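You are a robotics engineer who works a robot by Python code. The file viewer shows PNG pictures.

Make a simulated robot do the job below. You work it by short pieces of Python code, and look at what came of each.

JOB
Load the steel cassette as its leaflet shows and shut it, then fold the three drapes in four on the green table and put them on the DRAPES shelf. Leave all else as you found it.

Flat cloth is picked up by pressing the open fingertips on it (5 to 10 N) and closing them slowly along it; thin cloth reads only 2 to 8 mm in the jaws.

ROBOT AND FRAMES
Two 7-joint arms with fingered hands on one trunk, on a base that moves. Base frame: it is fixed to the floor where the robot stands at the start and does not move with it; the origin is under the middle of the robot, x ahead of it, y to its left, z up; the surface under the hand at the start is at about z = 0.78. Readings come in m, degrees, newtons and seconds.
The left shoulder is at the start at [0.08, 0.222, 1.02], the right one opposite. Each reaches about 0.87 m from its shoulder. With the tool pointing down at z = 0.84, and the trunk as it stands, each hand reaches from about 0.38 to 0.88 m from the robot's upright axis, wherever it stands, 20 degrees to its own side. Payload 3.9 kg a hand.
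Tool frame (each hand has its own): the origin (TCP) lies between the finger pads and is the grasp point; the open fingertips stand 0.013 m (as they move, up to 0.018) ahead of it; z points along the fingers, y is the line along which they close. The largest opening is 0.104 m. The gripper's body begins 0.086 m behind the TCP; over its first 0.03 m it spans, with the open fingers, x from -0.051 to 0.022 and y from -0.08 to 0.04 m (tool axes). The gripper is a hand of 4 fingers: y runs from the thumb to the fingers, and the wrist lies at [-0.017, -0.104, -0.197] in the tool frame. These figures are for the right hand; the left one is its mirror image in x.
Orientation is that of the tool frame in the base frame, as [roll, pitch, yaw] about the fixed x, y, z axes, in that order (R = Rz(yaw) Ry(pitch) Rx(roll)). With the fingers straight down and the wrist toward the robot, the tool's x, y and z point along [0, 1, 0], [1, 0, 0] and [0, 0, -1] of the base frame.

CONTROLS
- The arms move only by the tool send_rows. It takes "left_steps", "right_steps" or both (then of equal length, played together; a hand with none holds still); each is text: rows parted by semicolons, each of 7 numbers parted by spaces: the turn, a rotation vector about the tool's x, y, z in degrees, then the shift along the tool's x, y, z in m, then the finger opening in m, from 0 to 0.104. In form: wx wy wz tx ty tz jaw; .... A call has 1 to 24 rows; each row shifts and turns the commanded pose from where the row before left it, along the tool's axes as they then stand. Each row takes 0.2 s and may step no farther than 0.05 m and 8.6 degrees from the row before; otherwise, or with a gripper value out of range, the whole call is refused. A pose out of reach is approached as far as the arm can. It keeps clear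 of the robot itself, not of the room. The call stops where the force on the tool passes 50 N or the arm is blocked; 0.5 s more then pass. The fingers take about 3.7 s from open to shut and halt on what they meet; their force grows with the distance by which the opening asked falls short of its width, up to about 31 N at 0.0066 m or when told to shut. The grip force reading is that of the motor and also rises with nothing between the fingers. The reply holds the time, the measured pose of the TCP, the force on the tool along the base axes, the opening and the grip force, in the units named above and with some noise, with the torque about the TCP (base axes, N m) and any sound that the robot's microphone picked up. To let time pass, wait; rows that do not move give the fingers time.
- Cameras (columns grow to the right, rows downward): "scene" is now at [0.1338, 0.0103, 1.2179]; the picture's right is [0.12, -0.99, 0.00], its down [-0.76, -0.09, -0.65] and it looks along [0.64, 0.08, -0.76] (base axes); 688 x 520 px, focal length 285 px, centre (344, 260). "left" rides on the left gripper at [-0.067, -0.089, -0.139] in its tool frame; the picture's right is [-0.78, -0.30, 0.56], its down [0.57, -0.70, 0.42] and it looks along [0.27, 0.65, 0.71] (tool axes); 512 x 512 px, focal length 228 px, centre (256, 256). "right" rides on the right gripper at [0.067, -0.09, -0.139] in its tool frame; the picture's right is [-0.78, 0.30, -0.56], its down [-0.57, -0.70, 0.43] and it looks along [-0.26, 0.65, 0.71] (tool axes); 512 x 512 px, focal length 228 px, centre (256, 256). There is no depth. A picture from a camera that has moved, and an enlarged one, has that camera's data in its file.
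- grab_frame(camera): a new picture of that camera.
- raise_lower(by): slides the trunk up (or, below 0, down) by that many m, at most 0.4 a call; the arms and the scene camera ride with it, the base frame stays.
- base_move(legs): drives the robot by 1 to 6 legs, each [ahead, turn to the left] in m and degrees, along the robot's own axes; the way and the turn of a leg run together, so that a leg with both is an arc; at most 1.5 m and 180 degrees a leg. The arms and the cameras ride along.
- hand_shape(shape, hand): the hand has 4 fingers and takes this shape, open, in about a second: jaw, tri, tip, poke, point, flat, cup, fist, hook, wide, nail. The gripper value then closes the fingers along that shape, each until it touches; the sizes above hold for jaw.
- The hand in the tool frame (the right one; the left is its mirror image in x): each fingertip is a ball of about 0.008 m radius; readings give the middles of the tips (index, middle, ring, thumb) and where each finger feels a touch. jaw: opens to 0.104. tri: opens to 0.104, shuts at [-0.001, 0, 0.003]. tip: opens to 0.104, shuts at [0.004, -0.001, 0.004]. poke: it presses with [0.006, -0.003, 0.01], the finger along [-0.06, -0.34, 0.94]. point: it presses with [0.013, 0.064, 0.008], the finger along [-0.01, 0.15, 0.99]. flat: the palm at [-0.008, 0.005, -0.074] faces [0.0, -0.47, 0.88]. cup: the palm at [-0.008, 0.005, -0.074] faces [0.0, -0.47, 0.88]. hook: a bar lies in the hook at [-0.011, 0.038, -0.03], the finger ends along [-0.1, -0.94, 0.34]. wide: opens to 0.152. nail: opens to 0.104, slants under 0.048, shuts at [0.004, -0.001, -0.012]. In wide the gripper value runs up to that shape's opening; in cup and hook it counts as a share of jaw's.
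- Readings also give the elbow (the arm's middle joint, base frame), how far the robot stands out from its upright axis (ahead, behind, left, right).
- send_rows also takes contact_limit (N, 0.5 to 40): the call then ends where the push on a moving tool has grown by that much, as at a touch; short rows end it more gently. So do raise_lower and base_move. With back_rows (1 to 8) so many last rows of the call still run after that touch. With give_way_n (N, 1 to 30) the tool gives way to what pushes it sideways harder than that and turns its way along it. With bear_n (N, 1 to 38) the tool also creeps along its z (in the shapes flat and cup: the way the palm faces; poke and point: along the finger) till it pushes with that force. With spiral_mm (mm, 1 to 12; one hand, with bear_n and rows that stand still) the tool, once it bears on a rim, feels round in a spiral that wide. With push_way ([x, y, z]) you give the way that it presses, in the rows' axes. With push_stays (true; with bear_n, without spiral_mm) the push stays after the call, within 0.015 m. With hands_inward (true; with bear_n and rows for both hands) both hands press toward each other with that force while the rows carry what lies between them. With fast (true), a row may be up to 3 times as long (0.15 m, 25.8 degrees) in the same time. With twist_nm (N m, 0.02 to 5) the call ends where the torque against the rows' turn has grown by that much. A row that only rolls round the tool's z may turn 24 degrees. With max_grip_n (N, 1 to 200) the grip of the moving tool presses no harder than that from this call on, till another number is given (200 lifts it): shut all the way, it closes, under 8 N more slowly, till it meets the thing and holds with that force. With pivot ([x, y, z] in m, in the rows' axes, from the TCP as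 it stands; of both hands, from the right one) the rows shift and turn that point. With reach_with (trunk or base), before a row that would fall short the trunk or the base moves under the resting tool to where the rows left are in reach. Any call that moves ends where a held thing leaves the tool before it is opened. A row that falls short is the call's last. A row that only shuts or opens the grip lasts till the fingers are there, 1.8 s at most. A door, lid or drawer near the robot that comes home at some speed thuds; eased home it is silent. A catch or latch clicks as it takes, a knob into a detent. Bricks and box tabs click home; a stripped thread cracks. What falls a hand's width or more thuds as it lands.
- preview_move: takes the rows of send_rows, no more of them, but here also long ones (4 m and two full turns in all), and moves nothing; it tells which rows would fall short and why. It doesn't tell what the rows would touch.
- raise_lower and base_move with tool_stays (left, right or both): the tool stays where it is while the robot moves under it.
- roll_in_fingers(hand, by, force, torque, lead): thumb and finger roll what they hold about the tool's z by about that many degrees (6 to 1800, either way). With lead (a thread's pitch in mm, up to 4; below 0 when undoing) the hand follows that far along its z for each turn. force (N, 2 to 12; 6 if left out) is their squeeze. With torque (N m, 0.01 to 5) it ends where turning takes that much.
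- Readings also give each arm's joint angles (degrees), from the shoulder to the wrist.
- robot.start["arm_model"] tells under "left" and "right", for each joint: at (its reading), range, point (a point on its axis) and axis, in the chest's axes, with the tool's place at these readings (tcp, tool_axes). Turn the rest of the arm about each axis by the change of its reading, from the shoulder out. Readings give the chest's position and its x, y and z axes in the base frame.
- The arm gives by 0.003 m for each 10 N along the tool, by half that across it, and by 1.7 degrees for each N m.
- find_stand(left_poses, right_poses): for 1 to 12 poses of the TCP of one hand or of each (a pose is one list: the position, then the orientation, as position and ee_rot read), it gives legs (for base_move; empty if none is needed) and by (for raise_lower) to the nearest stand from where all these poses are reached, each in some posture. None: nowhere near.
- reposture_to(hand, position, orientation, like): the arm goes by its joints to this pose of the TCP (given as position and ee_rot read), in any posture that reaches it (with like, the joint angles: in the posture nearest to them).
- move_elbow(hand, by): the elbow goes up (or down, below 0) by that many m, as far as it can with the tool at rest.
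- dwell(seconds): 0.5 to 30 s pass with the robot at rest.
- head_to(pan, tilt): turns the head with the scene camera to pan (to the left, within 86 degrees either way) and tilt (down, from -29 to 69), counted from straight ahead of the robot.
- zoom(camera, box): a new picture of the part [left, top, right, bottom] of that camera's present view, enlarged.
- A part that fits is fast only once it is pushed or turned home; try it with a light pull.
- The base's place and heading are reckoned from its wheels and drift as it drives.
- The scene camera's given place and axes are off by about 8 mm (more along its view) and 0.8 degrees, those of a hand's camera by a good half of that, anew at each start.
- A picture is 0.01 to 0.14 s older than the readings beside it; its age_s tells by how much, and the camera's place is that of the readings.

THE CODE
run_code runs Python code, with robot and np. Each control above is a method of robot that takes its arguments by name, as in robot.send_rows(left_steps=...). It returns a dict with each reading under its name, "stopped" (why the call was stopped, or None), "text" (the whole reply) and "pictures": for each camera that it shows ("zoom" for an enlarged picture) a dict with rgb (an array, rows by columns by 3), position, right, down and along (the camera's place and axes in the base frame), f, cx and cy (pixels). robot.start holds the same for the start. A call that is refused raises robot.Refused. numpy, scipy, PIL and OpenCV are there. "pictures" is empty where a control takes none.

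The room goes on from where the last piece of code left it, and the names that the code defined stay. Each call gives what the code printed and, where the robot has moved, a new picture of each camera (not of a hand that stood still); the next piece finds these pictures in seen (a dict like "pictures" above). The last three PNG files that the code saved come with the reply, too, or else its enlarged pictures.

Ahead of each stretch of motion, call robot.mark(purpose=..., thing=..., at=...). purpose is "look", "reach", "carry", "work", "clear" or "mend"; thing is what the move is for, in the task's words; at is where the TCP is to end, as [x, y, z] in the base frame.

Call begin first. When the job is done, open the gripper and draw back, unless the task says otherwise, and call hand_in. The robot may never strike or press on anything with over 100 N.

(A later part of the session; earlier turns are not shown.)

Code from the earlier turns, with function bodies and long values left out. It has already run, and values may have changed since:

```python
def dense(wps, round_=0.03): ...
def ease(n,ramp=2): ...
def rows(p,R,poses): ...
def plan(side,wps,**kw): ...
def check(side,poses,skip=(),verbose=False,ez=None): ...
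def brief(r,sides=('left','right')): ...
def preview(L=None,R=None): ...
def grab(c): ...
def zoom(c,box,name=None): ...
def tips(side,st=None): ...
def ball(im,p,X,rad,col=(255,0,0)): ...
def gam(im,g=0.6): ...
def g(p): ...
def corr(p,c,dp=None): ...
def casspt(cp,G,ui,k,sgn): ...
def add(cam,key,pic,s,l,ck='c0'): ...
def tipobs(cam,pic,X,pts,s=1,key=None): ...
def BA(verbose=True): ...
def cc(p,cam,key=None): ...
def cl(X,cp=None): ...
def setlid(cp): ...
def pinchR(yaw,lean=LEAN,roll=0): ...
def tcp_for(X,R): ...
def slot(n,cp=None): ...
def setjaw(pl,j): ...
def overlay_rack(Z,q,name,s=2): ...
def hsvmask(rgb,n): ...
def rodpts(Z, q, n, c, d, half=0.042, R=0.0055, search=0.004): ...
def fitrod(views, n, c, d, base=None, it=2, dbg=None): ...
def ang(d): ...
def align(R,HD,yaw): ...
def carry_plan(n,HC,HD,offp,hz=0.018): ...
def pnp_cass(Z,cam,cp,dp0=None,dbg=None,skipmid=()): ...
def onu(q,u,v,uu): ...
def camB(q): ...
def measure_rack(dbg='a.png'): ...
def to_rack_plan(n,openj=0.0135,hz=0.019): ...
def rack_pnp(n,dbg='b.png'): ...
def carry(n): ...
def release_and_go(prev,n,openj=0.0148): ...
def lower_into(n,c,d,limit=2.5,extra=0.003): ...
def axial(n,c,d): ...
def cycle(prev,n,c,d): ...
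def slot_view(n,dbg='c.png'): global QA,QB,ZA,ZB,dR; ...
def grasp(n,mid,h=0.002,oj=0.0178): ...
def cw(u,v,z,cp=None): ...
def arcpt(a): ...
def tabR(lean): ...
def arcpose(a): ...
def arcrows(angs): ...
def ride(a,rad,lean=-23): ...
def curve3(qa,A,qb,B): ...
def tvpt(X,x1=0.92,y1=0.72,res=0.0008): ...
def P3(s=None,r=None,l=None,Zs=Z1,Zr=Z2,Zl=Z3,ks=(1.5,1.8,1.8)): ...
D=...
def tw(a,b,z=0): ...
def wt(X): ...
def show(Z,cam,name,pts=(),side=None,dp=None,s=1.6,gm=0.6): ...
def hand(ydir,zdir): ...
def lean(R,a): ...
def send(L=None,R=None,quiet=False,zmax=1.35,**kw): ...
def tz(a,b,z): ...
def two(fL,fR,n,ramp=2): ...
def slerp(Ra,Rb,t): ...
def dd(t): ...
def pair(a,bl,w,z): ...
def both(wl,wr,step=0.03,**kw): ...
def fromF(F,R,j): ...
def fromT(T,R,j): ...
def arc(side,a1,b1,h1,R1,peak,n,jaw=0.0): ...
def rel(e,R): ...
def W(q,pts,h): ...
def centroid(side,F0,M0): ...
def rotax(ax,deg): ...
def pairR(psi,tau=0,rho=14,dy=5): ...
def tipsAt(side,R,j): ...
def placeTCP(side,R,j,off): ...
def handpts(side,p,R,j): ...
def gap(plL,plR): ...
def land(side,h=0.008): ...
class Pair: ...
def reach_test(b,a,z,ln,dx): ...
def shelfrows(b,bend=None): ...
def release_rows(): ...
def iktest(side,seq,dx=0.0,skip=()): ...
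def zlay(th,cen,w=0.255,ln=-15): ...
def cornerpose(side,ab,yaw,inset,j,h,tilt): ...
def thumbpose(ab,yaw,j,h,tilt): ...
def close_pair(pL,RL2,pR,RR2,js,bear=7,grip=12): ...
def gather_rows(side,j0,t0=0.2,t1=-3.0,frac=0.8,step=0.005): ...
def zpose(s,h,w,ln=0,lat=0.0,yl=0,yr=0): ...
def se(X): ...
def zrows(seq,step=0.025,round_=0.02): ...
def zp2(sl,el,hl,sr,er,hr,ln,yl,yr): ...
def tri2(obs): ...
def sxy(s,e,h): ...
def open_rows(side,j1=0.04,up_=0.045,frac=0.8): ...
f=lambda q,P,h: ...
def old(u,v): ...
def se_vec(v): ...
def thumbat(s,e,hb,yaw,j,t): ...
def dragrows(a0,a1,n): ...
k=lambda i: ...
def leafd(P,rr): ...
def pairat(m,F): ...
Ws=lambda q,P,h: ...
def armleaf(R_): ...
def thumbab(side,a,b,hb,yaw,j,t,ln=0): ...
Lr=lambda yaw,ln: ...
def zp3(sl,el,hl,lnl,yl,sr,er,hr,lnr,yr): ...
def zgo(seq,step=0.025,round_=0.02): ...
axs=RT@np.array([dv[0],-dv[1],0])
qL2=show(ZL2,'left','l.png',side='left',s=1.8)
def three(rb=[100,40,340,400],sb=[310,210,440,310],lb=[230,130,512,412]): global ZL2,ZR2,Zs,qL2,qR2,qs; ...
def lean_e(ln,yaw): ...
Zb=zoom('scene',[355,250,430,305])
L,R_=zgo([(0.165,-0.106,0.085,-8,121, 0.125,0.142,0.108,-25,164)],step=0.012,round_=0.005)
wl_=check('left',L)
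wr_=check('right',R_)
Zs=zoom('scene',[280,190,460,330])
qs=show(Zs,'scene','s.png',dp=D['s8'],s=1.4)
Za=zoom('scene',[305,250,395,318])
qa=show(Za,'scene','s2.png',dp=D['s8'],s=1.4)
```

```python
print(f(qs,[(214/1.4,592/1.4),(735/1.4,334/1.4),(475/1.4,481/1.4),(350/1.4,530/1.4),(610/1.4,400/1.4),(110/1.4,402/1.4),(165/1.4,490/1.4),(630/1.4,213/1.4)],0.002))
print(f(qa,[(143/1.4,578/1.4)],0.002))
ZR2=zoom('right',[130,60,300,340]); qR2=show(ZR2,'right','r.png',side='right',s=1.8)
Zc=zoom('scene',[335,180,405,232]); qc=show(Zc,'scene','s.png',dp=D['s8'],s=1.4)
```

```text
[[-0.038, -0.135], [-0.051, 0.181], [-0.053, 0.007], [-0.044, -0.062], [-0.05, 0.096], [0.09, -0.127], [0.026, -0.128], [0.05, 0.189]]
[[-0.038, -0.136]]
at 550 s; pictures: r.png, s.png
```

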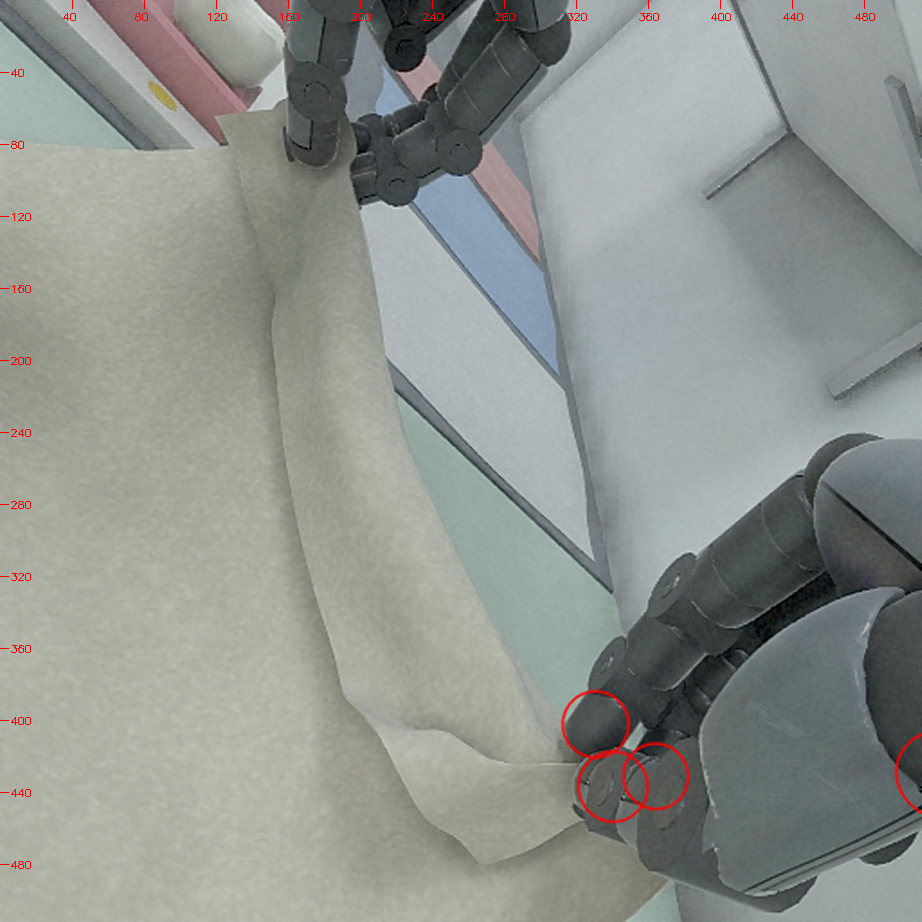

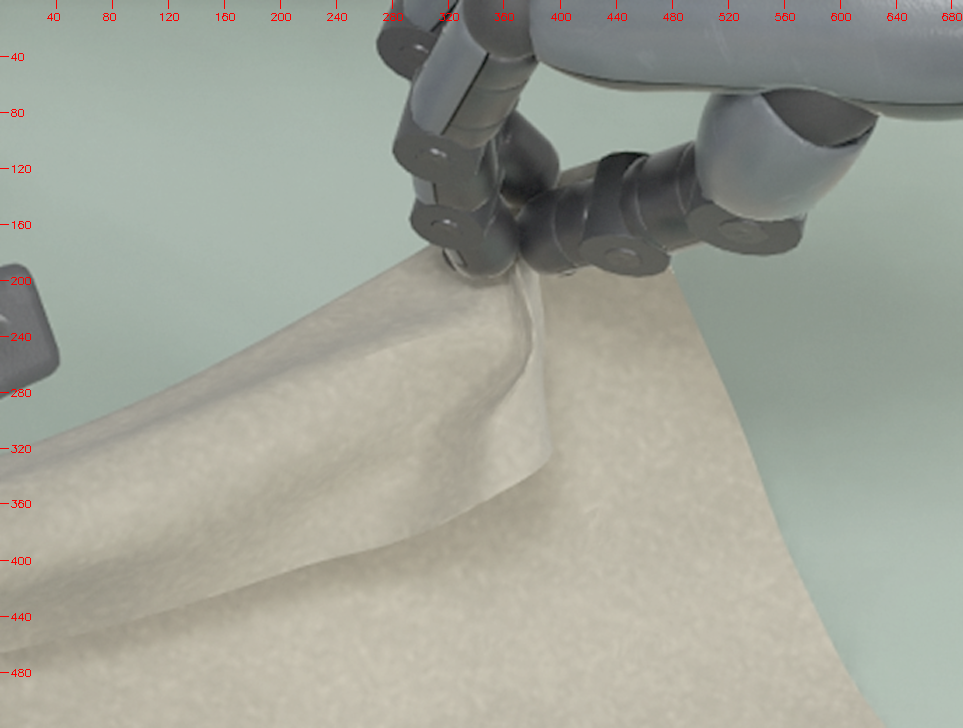

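```python
wl=[(sxy(0.115,-0.109,0.089),lean_e(-3,122),0.0),(sxy(0.05,-0.112,0.081),lean_e(3,122),0.0),(sxy(0.0,-0.113,0.068),lean_e(8,122),0.0),(sxy(-0.026,-0.113,0.059),lean_e(10,122),0.0)]
wr=[(sxy(0.085,0.141,0.100),lean_e(-17,166),0.0),(sxy(0.03,0.140,0.088),rotax(axs,-6)@lean_e(-6,168),0.0),(sxy(-0.018,0.139,0.074),rotax(axs,-12)@lean_e(4,171),0.0),(sxy(-0.043,0.139,0.064),rotax(axs,-15)@lean_e(8,173),0.0)]
L,R_=both(wl,wr,step=0.02,round_=0.02)
wl_=check('left',L); wr_=check('right',R_)
print(len(L),[round(float(np.linalg.norm(a[0]-b[0])),3) for a,b in zip(L,R_)])
assert wr_['shelf'][0]>0.04 and wl_['model'][0]>0.05
preview(L,R_)
```

```text
end q [  17.   13.  -45.  107.   -5. -102.   76.] {'table': (0.069, 'hand', 11), 'shelf': (0.144, 'hand', 0), 'shelf2': (0.167, 'hand', 0), 'wall': (0.303, 'hand', 0), 'cass': (0.295, 'cam', 11), 'model': (0.073, 'hand', 0), 'leaflet': (0.345, 'cam', 0), 'leaflet2': (0.24, 'hand', 0)}
end q [ 58.  51. -68.  87.  84. -59. -37.] {'table': (0.071, 'hand', 11), 'shelf': (0.053, 'wrist', 0), 'shelf2': (0.324, 'hand', 0), 'wall': (0.208, 'hand', 0), 'cass': (0.126, 'hand', 11), 'model': (0.314, 'hand', 0), 'leaflet': (0.097, 'wrist', 0), 'leaflet2': (0.4, 'hand', 0)}
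12 [0.251, 0.251, 0.252, 0.253, 0.253, 0.253, 0.253, 0.253, 0.253, 0.253, 0.253, 0.253]
every row is in reach
left fingertips at the last pose, as now bent (base frame): [[0.376, 0.444, 0.834], [0.365, 0.46, 0.834], [0.354, 0.476, 0.902], [0.36, 0.442, 0.839]]
right fingertips at the last pose, as now bent (base frame): [[0.493, 0.241, 0.838], [0.511, 0.237, 0.841], [0.526, 0.243, 0.909], [0.499, 0.228, 0.845]]
at 550 s; pictures: scene
```

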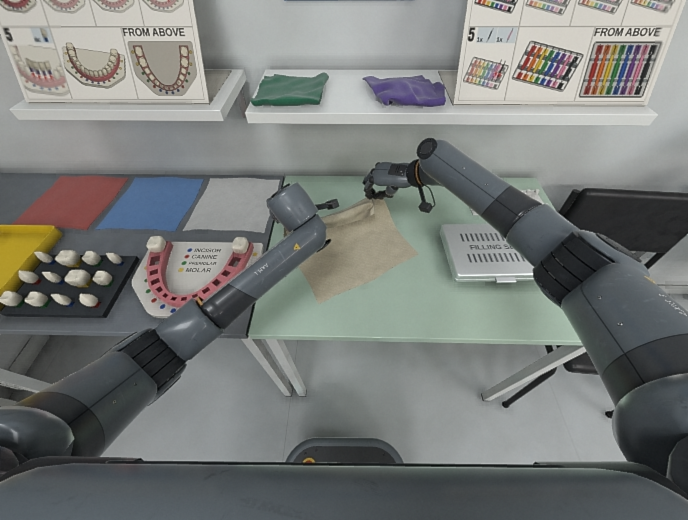

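```python
robot.mark(purpose='work',thing='beige drape',at=R_[-1][0].tolist())
r=send(L=L,R=R_,max_grip_n=14)
three(rb=[100,20,380,380],sb=[300,200,440,310],lb=[230,130,512,412])
```

```text
t=553.0 stop=None
 left p=[0.3638, 0.4463, 0.839] rot=[-169.8, 0.3, 122.0] F=[-0.7, 0.6, -0.4] M=[-0.1, -0.14, -0.03] open=0.0074 grip=14.1 q=[17.0, 13.6, -45.0, 107.1, -4.7, -102.5, 76.5] elbow=[0.042, 0.638, 0.947]
 right p=[0.4994, 0.2318, 0.8448] rot=[-163.6, 4.5, 172.6] F=[0.0, 0.3, 0.1] M=[-0.06, 0.01, 0.0] open=0.0065 grip=14.0 q=[58.8, 51.5, -68.6, 87.1, 84.8, -58.9, -36.6] elbow=[0.2121, -0.0079, 1.1479]
  | left joints allow a turn about the tool's z of: [260.0, -20.0]
  | right joints allow a turn about the tool's z of: [90.0, -60.0]
at 553 s; pictures: scene, right, left, r.png, s.png, l.png
```

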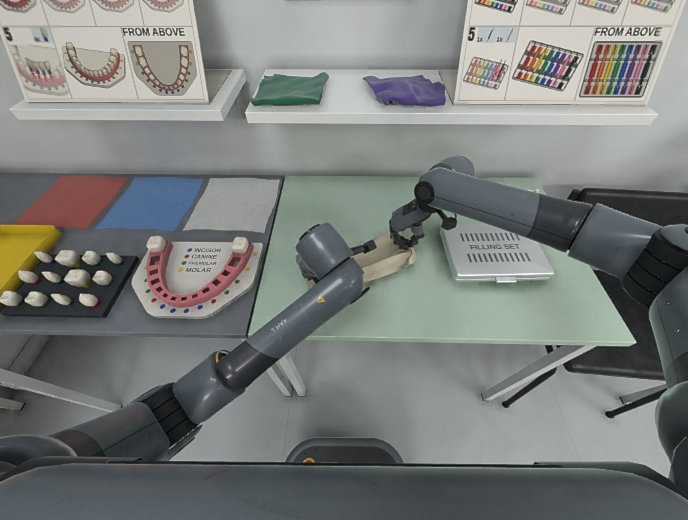

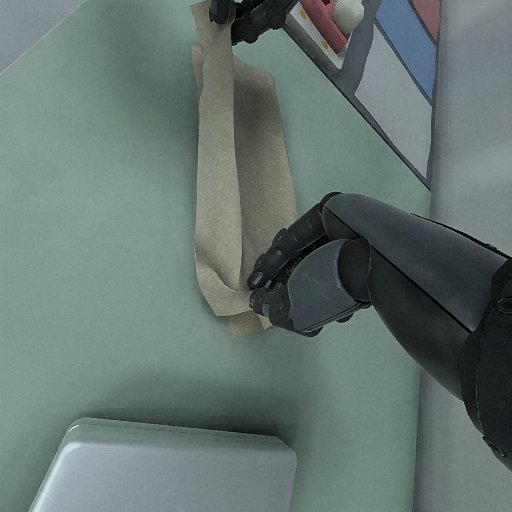

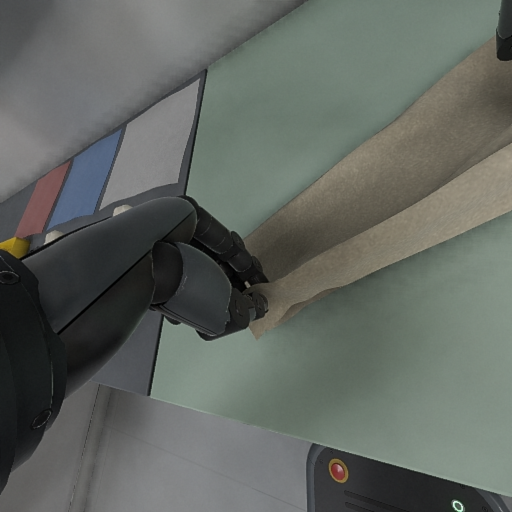

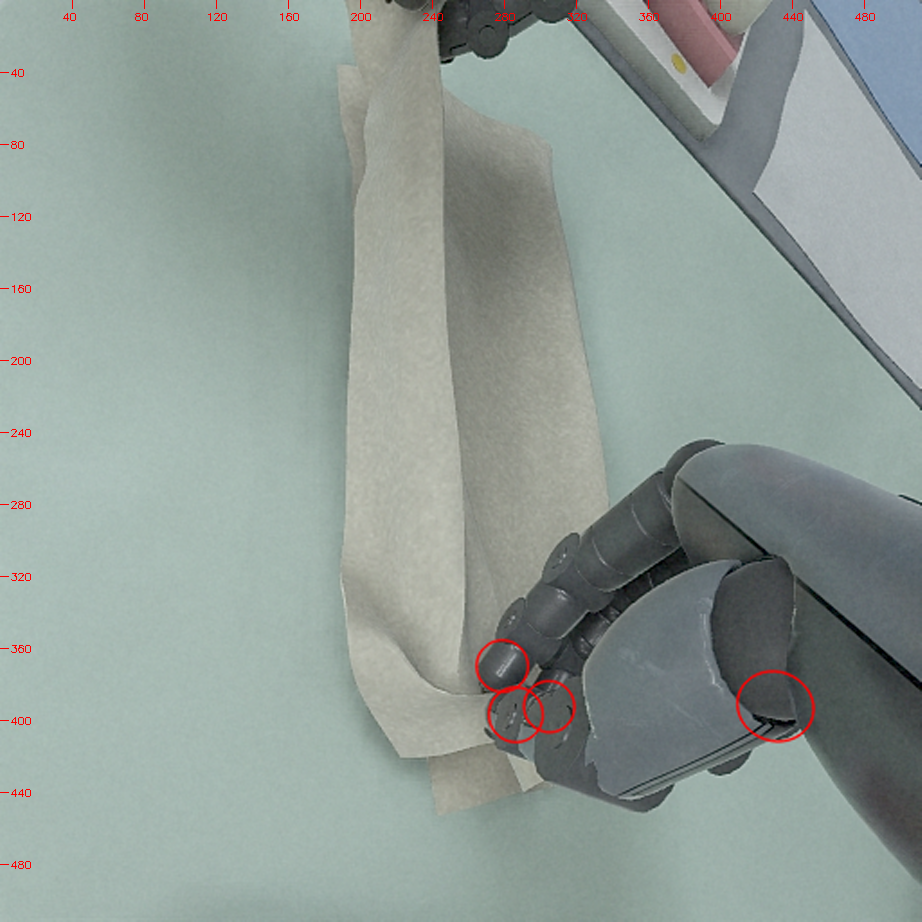

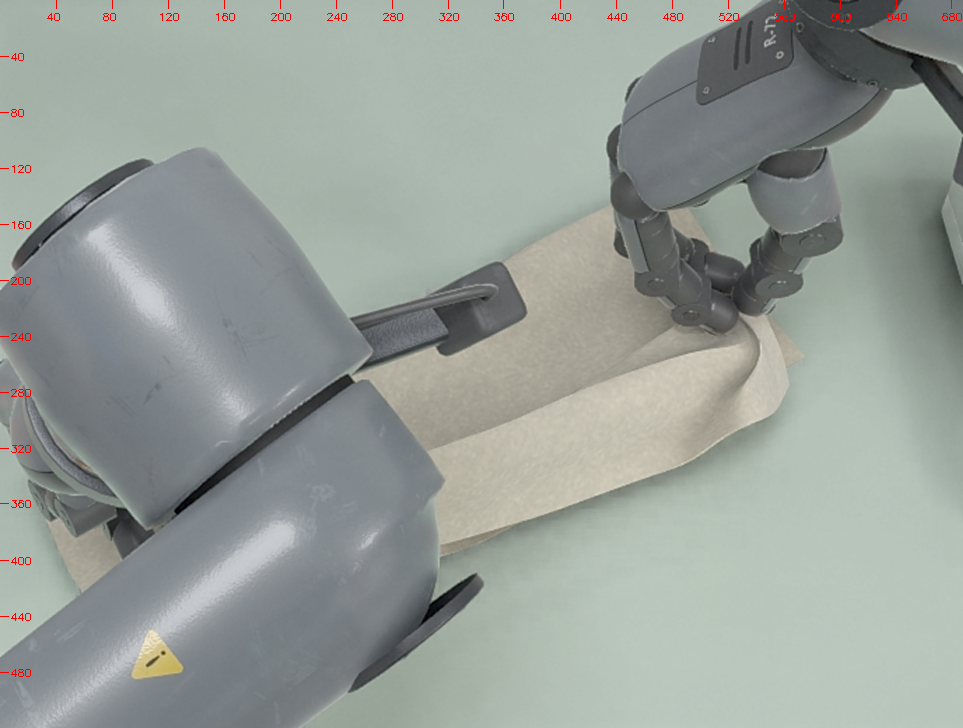

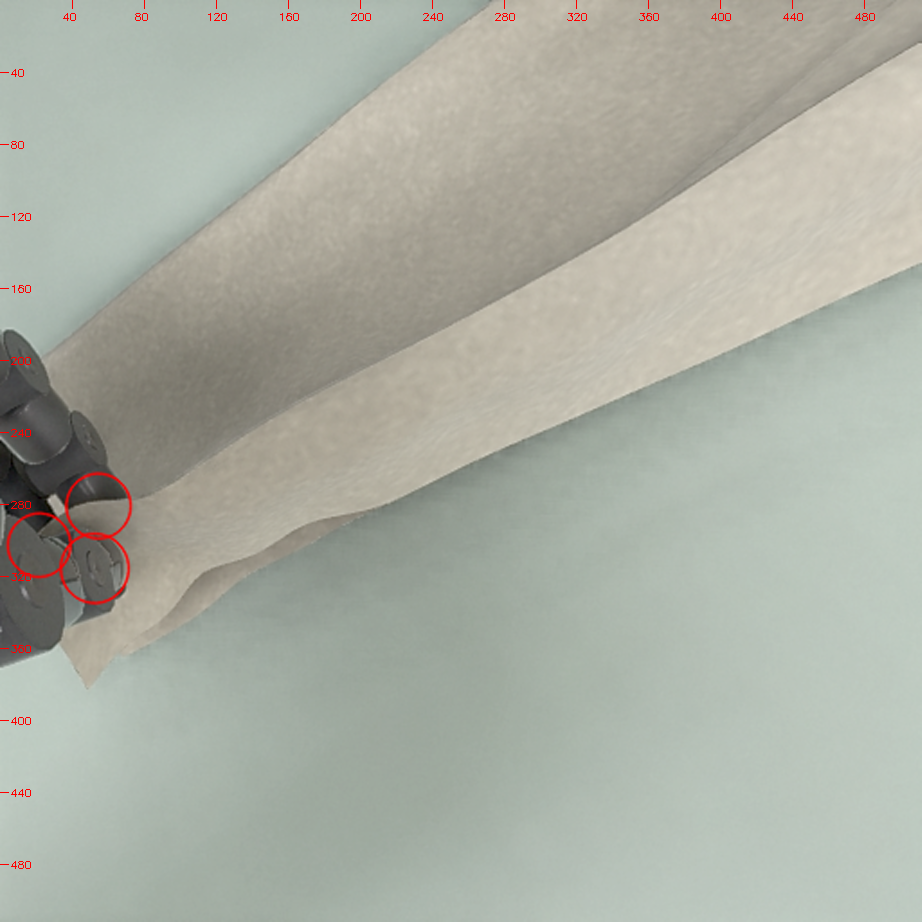

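```python
hr=[(357,205),(350,400),(342,575),(355,680),(400,757)]
hl=[(200,575),(380,508),(560,420),(740,345),(920,262)]
hs=[(440,545),(560,508),(685,464),(770,415),(788,380)]
for h in (0.005,0.015,0.025,0.035):
    print(h,'R',f(qR2,np.array(hr)/1.8,h)); print('    L',f(qL2,np.array(hl)/1.8,h)); print('    S',f(qs,np.array(hs)/1.4,h))
print('LL',f(qR2,[(338/1.8,66/1.8)],0.002),'LR',f(qR2,[(440/1.8,816/1.8)],0.002),f(qs,[(803/1.4,356/1.4)],0.002))
print('crease',f(qR2,[(551/1.8,147/1.8),(608/1.8,500/1.8)],0.008),f(qs,[(600/1.4,210/1.4),(510/1.4,255/1.4)],0.008))
print(se(qR2['position']),se(qL2['position']))
```

```text
0.005 R [[-0.042, -0.071], [-0.058, 0.016], [-0.072, 0.085], [-0.073, 0.124], [-0.061, 0.155]]
    L [[-0.031, -0.105], [-0.045, -0.053], [-0.052, -0.005], [-0.061, 0.034], [-0.067, 0.069]]
    S [[-0.047, -0.005], [-0.059, 0.046], [-0.068, 0.102], [-0.068, 0.147], [-0.058, 0.166]]
0.015 R [[-0.046, -0.062], [-0.062, 0.021], [-0.075, 0.087], [-0.076, 0.124], [-0.064, 0.153]]
    L [[-0.034, -0.102], [-0.047, -0.053], [-0.054, -0.007], [-0.063, 0.03], [-0.069, 0.063]]
    S [[-0.052, -0.009], [-0.063, 0.041], [-0.073, 0.096], [-0.072, 0.141], [-0.062, 0.159]]
0.025 R [[-0.051, -0.053], [-0.065, 0.026], [-0.078, 0.089], [-0.079, 0.124], [-0.068, 0.152]]
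    L [[-0.037, -0.1], [-0.05, -0.053], [-0.057, -0.01], [-0.065, 0.026], [-0.07, 0.057]]
    S [[-0.057, -0.013], [-0.068, 0.036], [-0.078, 0.09], [-0.077, 0.134], [-0.067, 0.152]]
0.035 R [[-0.055, -0.043], [-0.069, 0.031], [-0.081, 0.09], [-0.082, 0.124], [-0.071, 0.15]]
    L [[-0.041, -0.097], [-0.052, -0.053], [-0.059, -0.012], [-0.066, 0.021], [-0.072, 0.052]]
    S [[-0.062, -0.017], [-0.073, 0.031], [-0.082, 0.085], [-0.082, 0.128], [-0.072, 0.146]]
LL [[-0.038, -0.14]] LR [[-0.048, 0.18]] [[-0.05, 0.182]]
crease [[0.071, -0.132], [0.063, 0.059]] [[0.06, 0.156], [0.06, 0.106]]
[-0.136  0.124  0.216] [-0.097 -0.053  0.215]
at 553 s; pictures: none, as the robot has not moved
```

```python
wl=[(sxy(-0.021,-0.113,0.046),lean_e(10,122),0.0),(sxy(-0.008,-0.114,0.032),lean_e(7,122),0.0),(sxy(0.008,-0.115,0.023),lean_e(3,122),0.0)]
wr=[(sxy(-0.029,0.140,0.052),rotax(axs,-15)@lean_e(8,173),0.0),(sxy(-0.018,0.139,0.037),rotax(axs,-10)@lean_e(6,171),0.0),(sxy(-0.006,0.137,0.026),rotax(axs,-3)@lean_e(3,169),0.0)]
L,R_=both(wl,wr,step=0.009,round_=0.006)
robot.mark(purpose='work',thing='beige drape',at=R_[-1][0].tolist())
r=send(L=L,R=R_,max_grip_n=14)
three(rb=[100,20,380,400],sb=[300,200,440,310],lb=[230,130,512,412])
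```

```text
t=555.3 stop=None
 left p=[0.3913, 0.4666, 0.803] rot=[-177.1, 0.5, 121.9] F=[-0.9, 0.5, -0.3] M=[-0.06, -0.15, -0.06] open=0.0074 grip=14.1 q=[16.5, 16.6, -47.5, 100.5, -10.3, -92.1, 79.5] elbow=[0.0389, 0.652, 0.95]
 right p=[0.5272, 0.2543, 0.8049] rot=[-176.0, 0.3, 168.8] F=[0.0, -0.1, 0.4] M=[0.0, 0.03, 0.01] open=0.0065 grip=14.3 q=[55.5, 42.4, -63.1, 69.0, 97.0, -54.0, -51.0] elbow=[0.2179, 0.025, 1.1161]
  | left joints allow a turn about the tool's z of: [260.0, -50.0]
  | right joints allow a turn about the tool's z of: [100.0, -30.0]
at 555 s; pictures: scene, right, left, r.png, s.png, l.png
```

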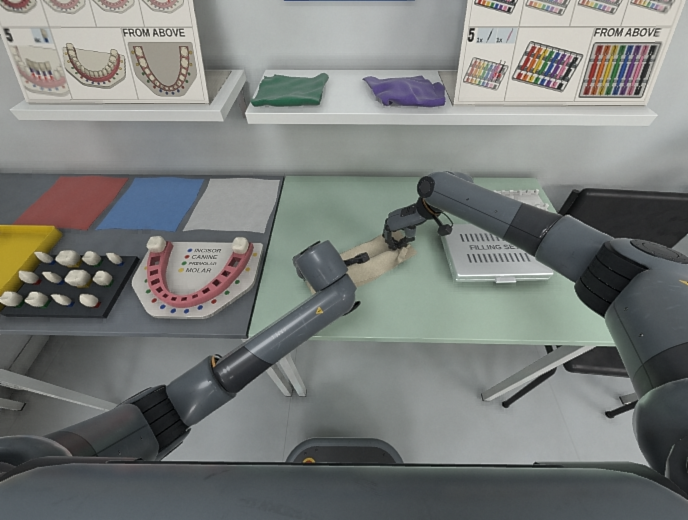

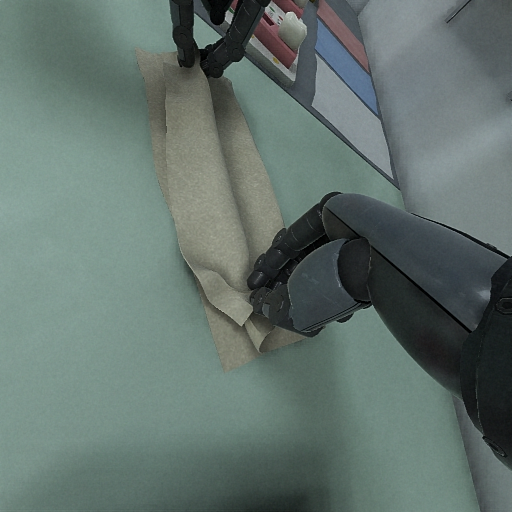

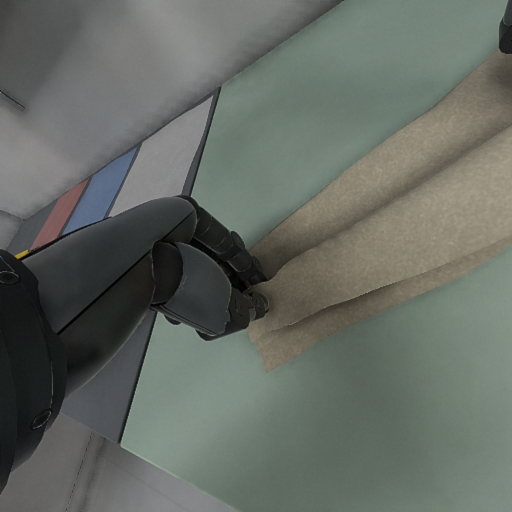

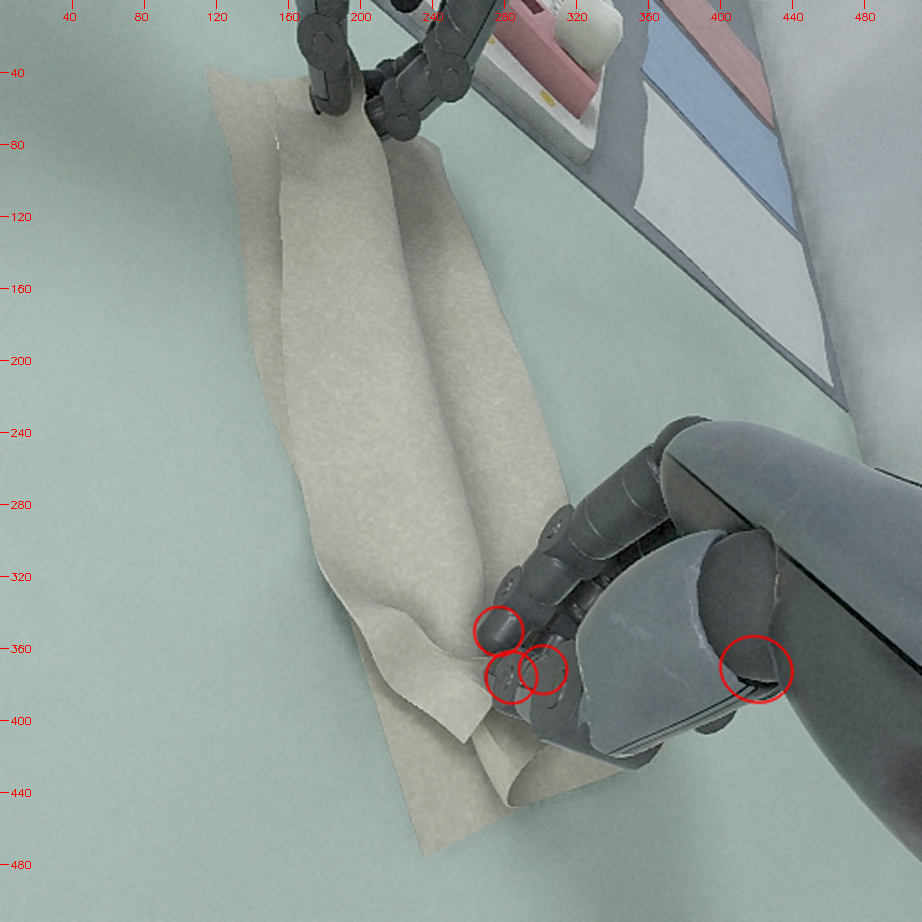

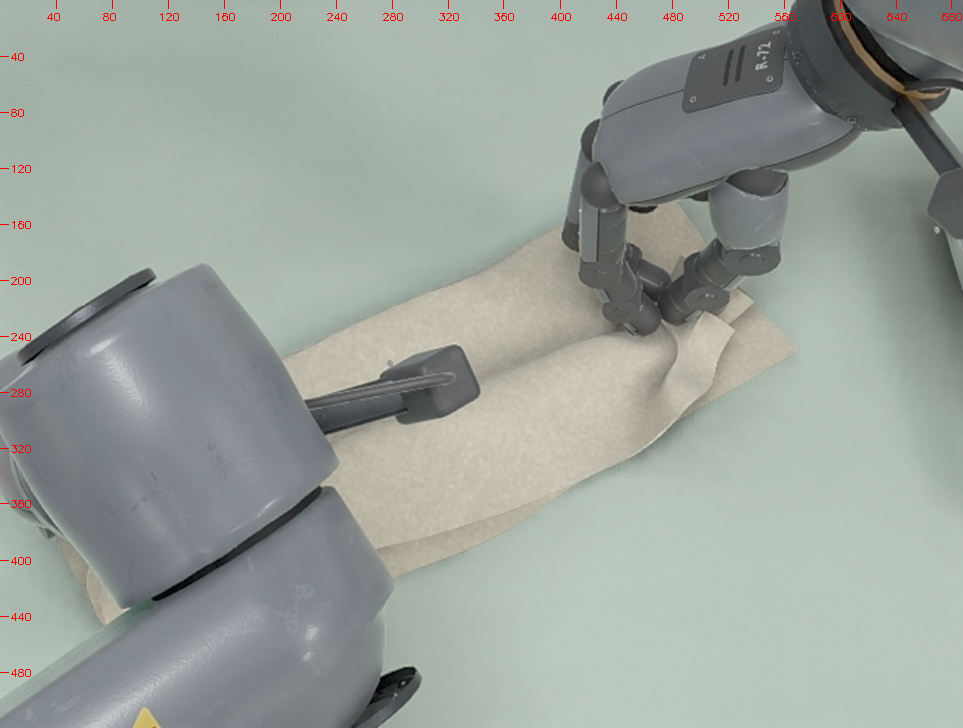

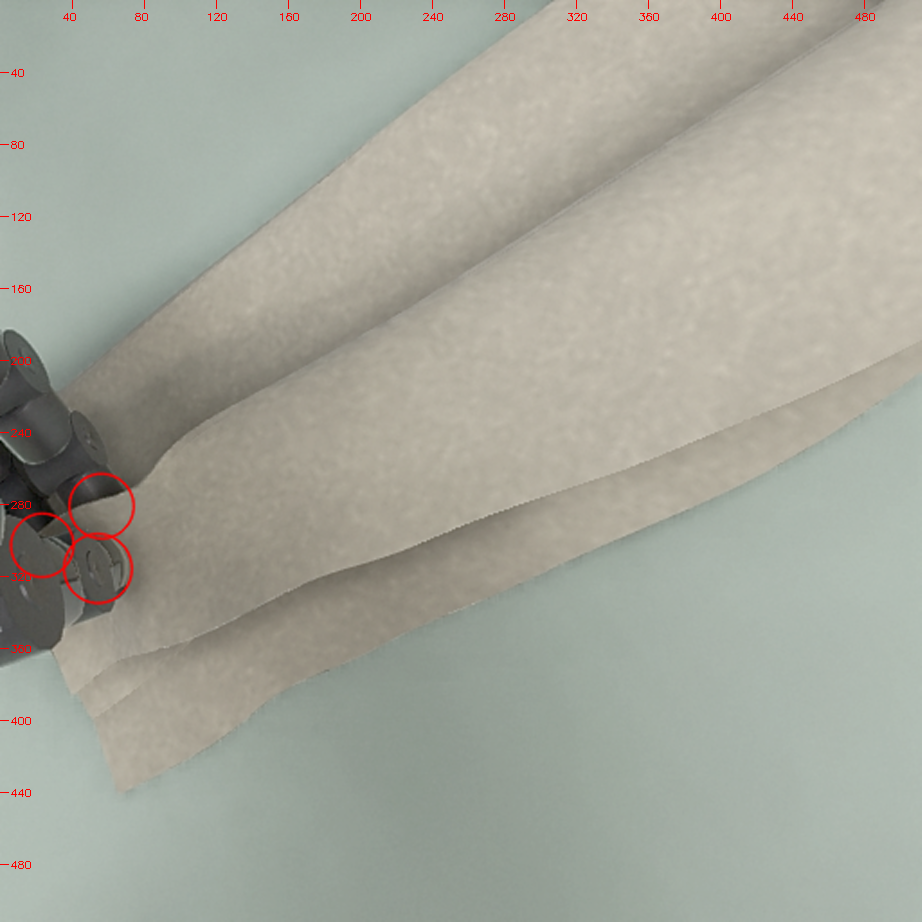

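```python
print('crease R',f(qR2,np.array([(441,150),(520,360),(570,505)])/1.8,0.008))
print('crease S',f(qs,np.array([(285,357),(400,305),(490,270),(565,228),(675,203)])/1.4,0.008))
print('crease L',f(qL2,np.array([(70,385),(330,175),(555,0)])/1.8,0.008))
print('lower hem',f(qR2,np.array([(206,66),(250,340),(300,475),(423,857)])/1.8,0.002),f(qL2,np.array([(120,795),(480,603),(920,380)])/1.8,0.002))
print('upper hem',f(qR2,np.array([(272,80),(282,250),(295,450),(320,565),(464,743)])/1.8,0.007),f(qL2,np.array([(73,695),(320,578),(920,342)])/1.8,0.007))
print('pleat',f(qR2,np.array([(510,805),(470,740)])/1.8,0.01),f(qL2,np.array([(95,718)])/1.8,0.006))
for k in ('BE','BG','beige','CB','Bg','Bz'):
    if k in globals(): print(k,globals()[k])
```

```text
crease R [[0.074, -0.137], [0.07, -0.002], [0.065, 0.076]]
crease S [[0.065, -0.008], [0.063, 0.049], [0.058, 0.094], [0.061, 0.137], [0.046, 0.188]]
crease L [[0.066, -0.101], [0.065, -0.007], [0.063, 0.06]]
lower hem [[-0.039, -0.141], [-0.053, 0.0], [-0.048, 0.054], [-0.044, 0.18]] [[-0.037, -0.139], [-0.044, -0.05], [-0.052, 0.03]]
upper hem [[-0.013, -0.141], [-0.033, -0.04], [-0.05, 0.048], [-0.052, 0.089], [-0.023, 0.154]] [[-0.013, -0.139], [-0.024, -0.073], [-0.048, 0.033]]
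pleat [[-0.015, 0.177], [-0.022, 0.154]] [[-0.021, -0.136]]
at 555 s; pictures: none, as the robot has not moved
```

```python
wl=[(sxy(0.020,-0.114,0.075),lean_e(3,122),0.0),(sxy(0.060,-0.112,0.113),lean_e(0,122),0.0),(sxy(0.10,-0.110,0.113),lean_e(-3,122),0.0),(sxy(0.138,-0.109,0.088),lean_e(-5,122),0.0)]
wr=[(sxy(0.004,0.138,0.085),lean_e(0,168),0.0),(sxy(0.045,0.140,0.124),lean_e(-10,167),0.0),(sxy(0.085,0.141,0.124),lean_e(-20,166),0.0),(sxy(0.113,0.141,0.102),lean_e(-23,165),0.0)]
L,R_=both(wl,wr,step=0.028,round_=0.025)
wl_=check('left',L); wr_=check('right',R_)
print(len(L),[round(float(np.linalg.norm(a[0]-b[0])),3) for a,b in zip(L,R_)])
assert wr_['shelf'][0]>0.04 and wl_['model'][0]>0.05
robot.mark(purpose='mend',thing='beige drape',at=R_[-1][0].tolist())
r=send(L=L,R=R_,max_grip_n=14)
Zs=zoom('scene',[280,190,460,330]); qs=show(Zs,'scene','s.png',dp=D['s8'],s=1.4)
```

```text
end q [ 29.  21. -40.  92.  -6. -87.  73.] {'table': (0.045, 'hand', 0), 'shelf': (0.153, 'hand', 8), 'shelf2': (0.179, 'hand', 8), 'wall': (0.32, 'hand', 8), 'cass': (0.281, 'cam', 0), 'model': (0.08, 'hand', 8), 'leaflet': (0.345, 'cam', 6), 'leaflet2': (0.252, 'hand', 8)}
end q [ 57.  34. -50.  58. 104. -42. -69.] {'table': (0.046, 'hand', 0), 'shelf': (0.056, 'wrist', 7), 'shelf2': (0.329, 'hand', 8), 'wall': (0.212, 'hand', 8), 'cass': (0.117, 'hand', 0), 'model': (0.313, 'hand', 8), 'leaflet': (0.099, 'wrist', 7), 'leaflet2': (0.404, 'hand', 8)}
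9 [0.252, 0.252, 0.253, 0.253, 0.253, 0.253, 0.252, 0.252, 0.252]
t=557.6 stop=None
 left p=[0.4997, 0.539, 0.8682] rot=[175.0, -0.5, 122.2] F=[-1.0, 0.6, -0.4] M=[-0.06, -0.17, -0.08] open=0.0074 grip=14.2 q=[29.0, 20.4, -39.4, 91.5, -6.1, -87.6, 72.5] elbow=[0.1011, 0.6678, 0.9848]
 right p=[0.6264, 0.3224, 0.8816] rot=[161.9, 14.0, 162.9] F=[0.2, 0.5, -0.2] M=[-0.03, 0.03, -0.02] open=0.0065 grip=14.3 q=[57.1, 33.9, -49.6, 57.5, 104.1, -42.7, -68.7] elbow=[0.2319, 0.064, 1.1098]
  | left joints allow a turn about the tool's z of: [170.0, -100.0]
  | right joints allow a turn about the tool's z of: [10.0, -20.0]
at 558 s; pictures: scene, right, left, s.png
```

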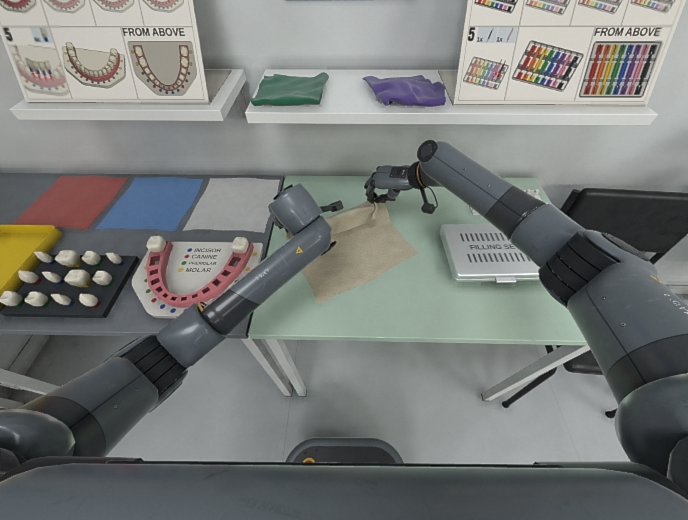

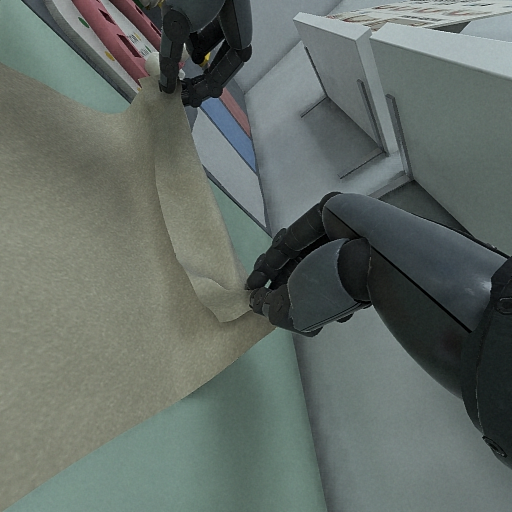

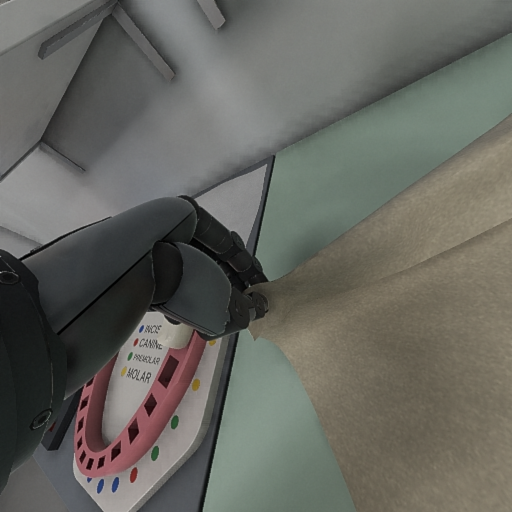

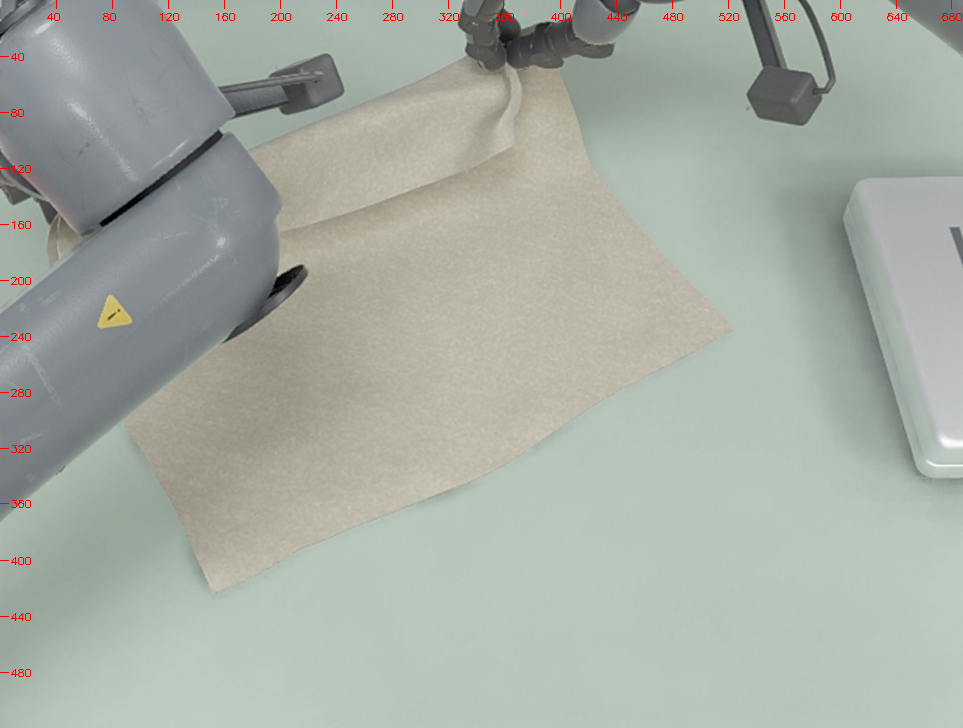

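```python
wl=[(sxy(0.105,-0.110,0.082),lean_e(0,122),0.0),(sxy(0.05,-0.112,0.071),lean_e(10,122),0.0),(sxy(0.012,-0.113,0.057),lean_e(17,122),0.0),(sxy(-0.011,-0.113,0.048),lean_e(20,122),0.0)]
wr=[(sxy(0.085,0.141,0.094),lean_e(-16,166),0.0),(sxy(0.04,0.140,0.079),rotax(axs,-6)@lean_e(-2,168),0.0),(sxy(0.006,0.140,0.063),rotax(axs,-12)@lean_e(9,171),0.0),(sxy(-0.014,0.140,0.053),rotax(axs,-15)@lean_e(14,173),0.0)]
L,R_=both(wl,wr,step=0.02,round_=0.02)
wl_=check('left',L); wr_=check('right',R_)
print(len(L),[round(float(np.linalg.norm(a[0]-b[0])),3) for a,b in zip(L,R_)])
assert wr_['shelf'][0]>0.04 and wl_['model'][0]>0.05
robot.mark(purpose='work',thing='beige drape',at=R_[-1][0].tolist())
r=send(L=L,R=R_,max_grip_n=14)
three(rb=[100,20,380,400],sb=[300,200,440,310],lb=[230,130,512,412])
```

```text
end q [  19.   12.  -38.  103.    5. -102.   72.] {'table': (0.052, 'hand', 9), 'shelf': (0.157, 'hand', 0), 'shelf2': (0.183, 'hand', 0), 'wall': (0.325, 'hand', 0), 'cass': (0.307, 'cam', 9), 'model': (0.081, 'hand', 0), 'leaflet': (0.346, 'cam', 0), 'leaflet2': (0.256, 'hand', 0)}
end q [ 64.  41. -71.  71.  88. -64. -39.] {'table': (0.057, 'hand', 9), 'shelf': (0.055, 'wrist', 0), 'shelf2': (0.331, 'hand', 0), 'wall': (0.215, 'hand', 0), 'cass': (0.135, 'hand', 9), 'model': (0.314, 'hand', 0), 'leaflet': (0.099, 'wrist', 0), 'leaflet2': (0.407, 'hand', 0)}
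10 [0.251, 0.252, 0.252, 0.252, 0.252, 0.253, 0.253, 0.253, 0.253, 0.253]
t=560.3 stop=None
 left p=[0.3756, 0.4541, 0.8281] rot=[-160.0, 1.5, 122.3] F=[-0.6, 0.7, -0.5] M=[-0.13, -0.11, -0.02] open=0.0074 grip=13.9 q=[18.6, 11.9, -37.5, 102.8, 5.3, -102.2, 71.8] elbow=[0.0531, 0.632, 0.9502]
 right p=[0.5224, 0.2481, 0.8342] rot=[-159.6, 0.6, 171.1] F=[0.1, 0.1, 0.3] M=[-0.02, 0.02, 0.01] open=0.0065 grip=14.1 q=[64.3, 41.3, -71.8, 71.6, 88.5, -63.6, -38.8] elbow=[0.239, 0.044, 1.1469]
  | left joints allow a turn about the tool's z of: [250.0, -20.0]
  | right joints allow a turn about the tool's z of: [90.0, -30.0]
at 560 s; pictures: scene, right, left, r.png, s.png, l.png
```

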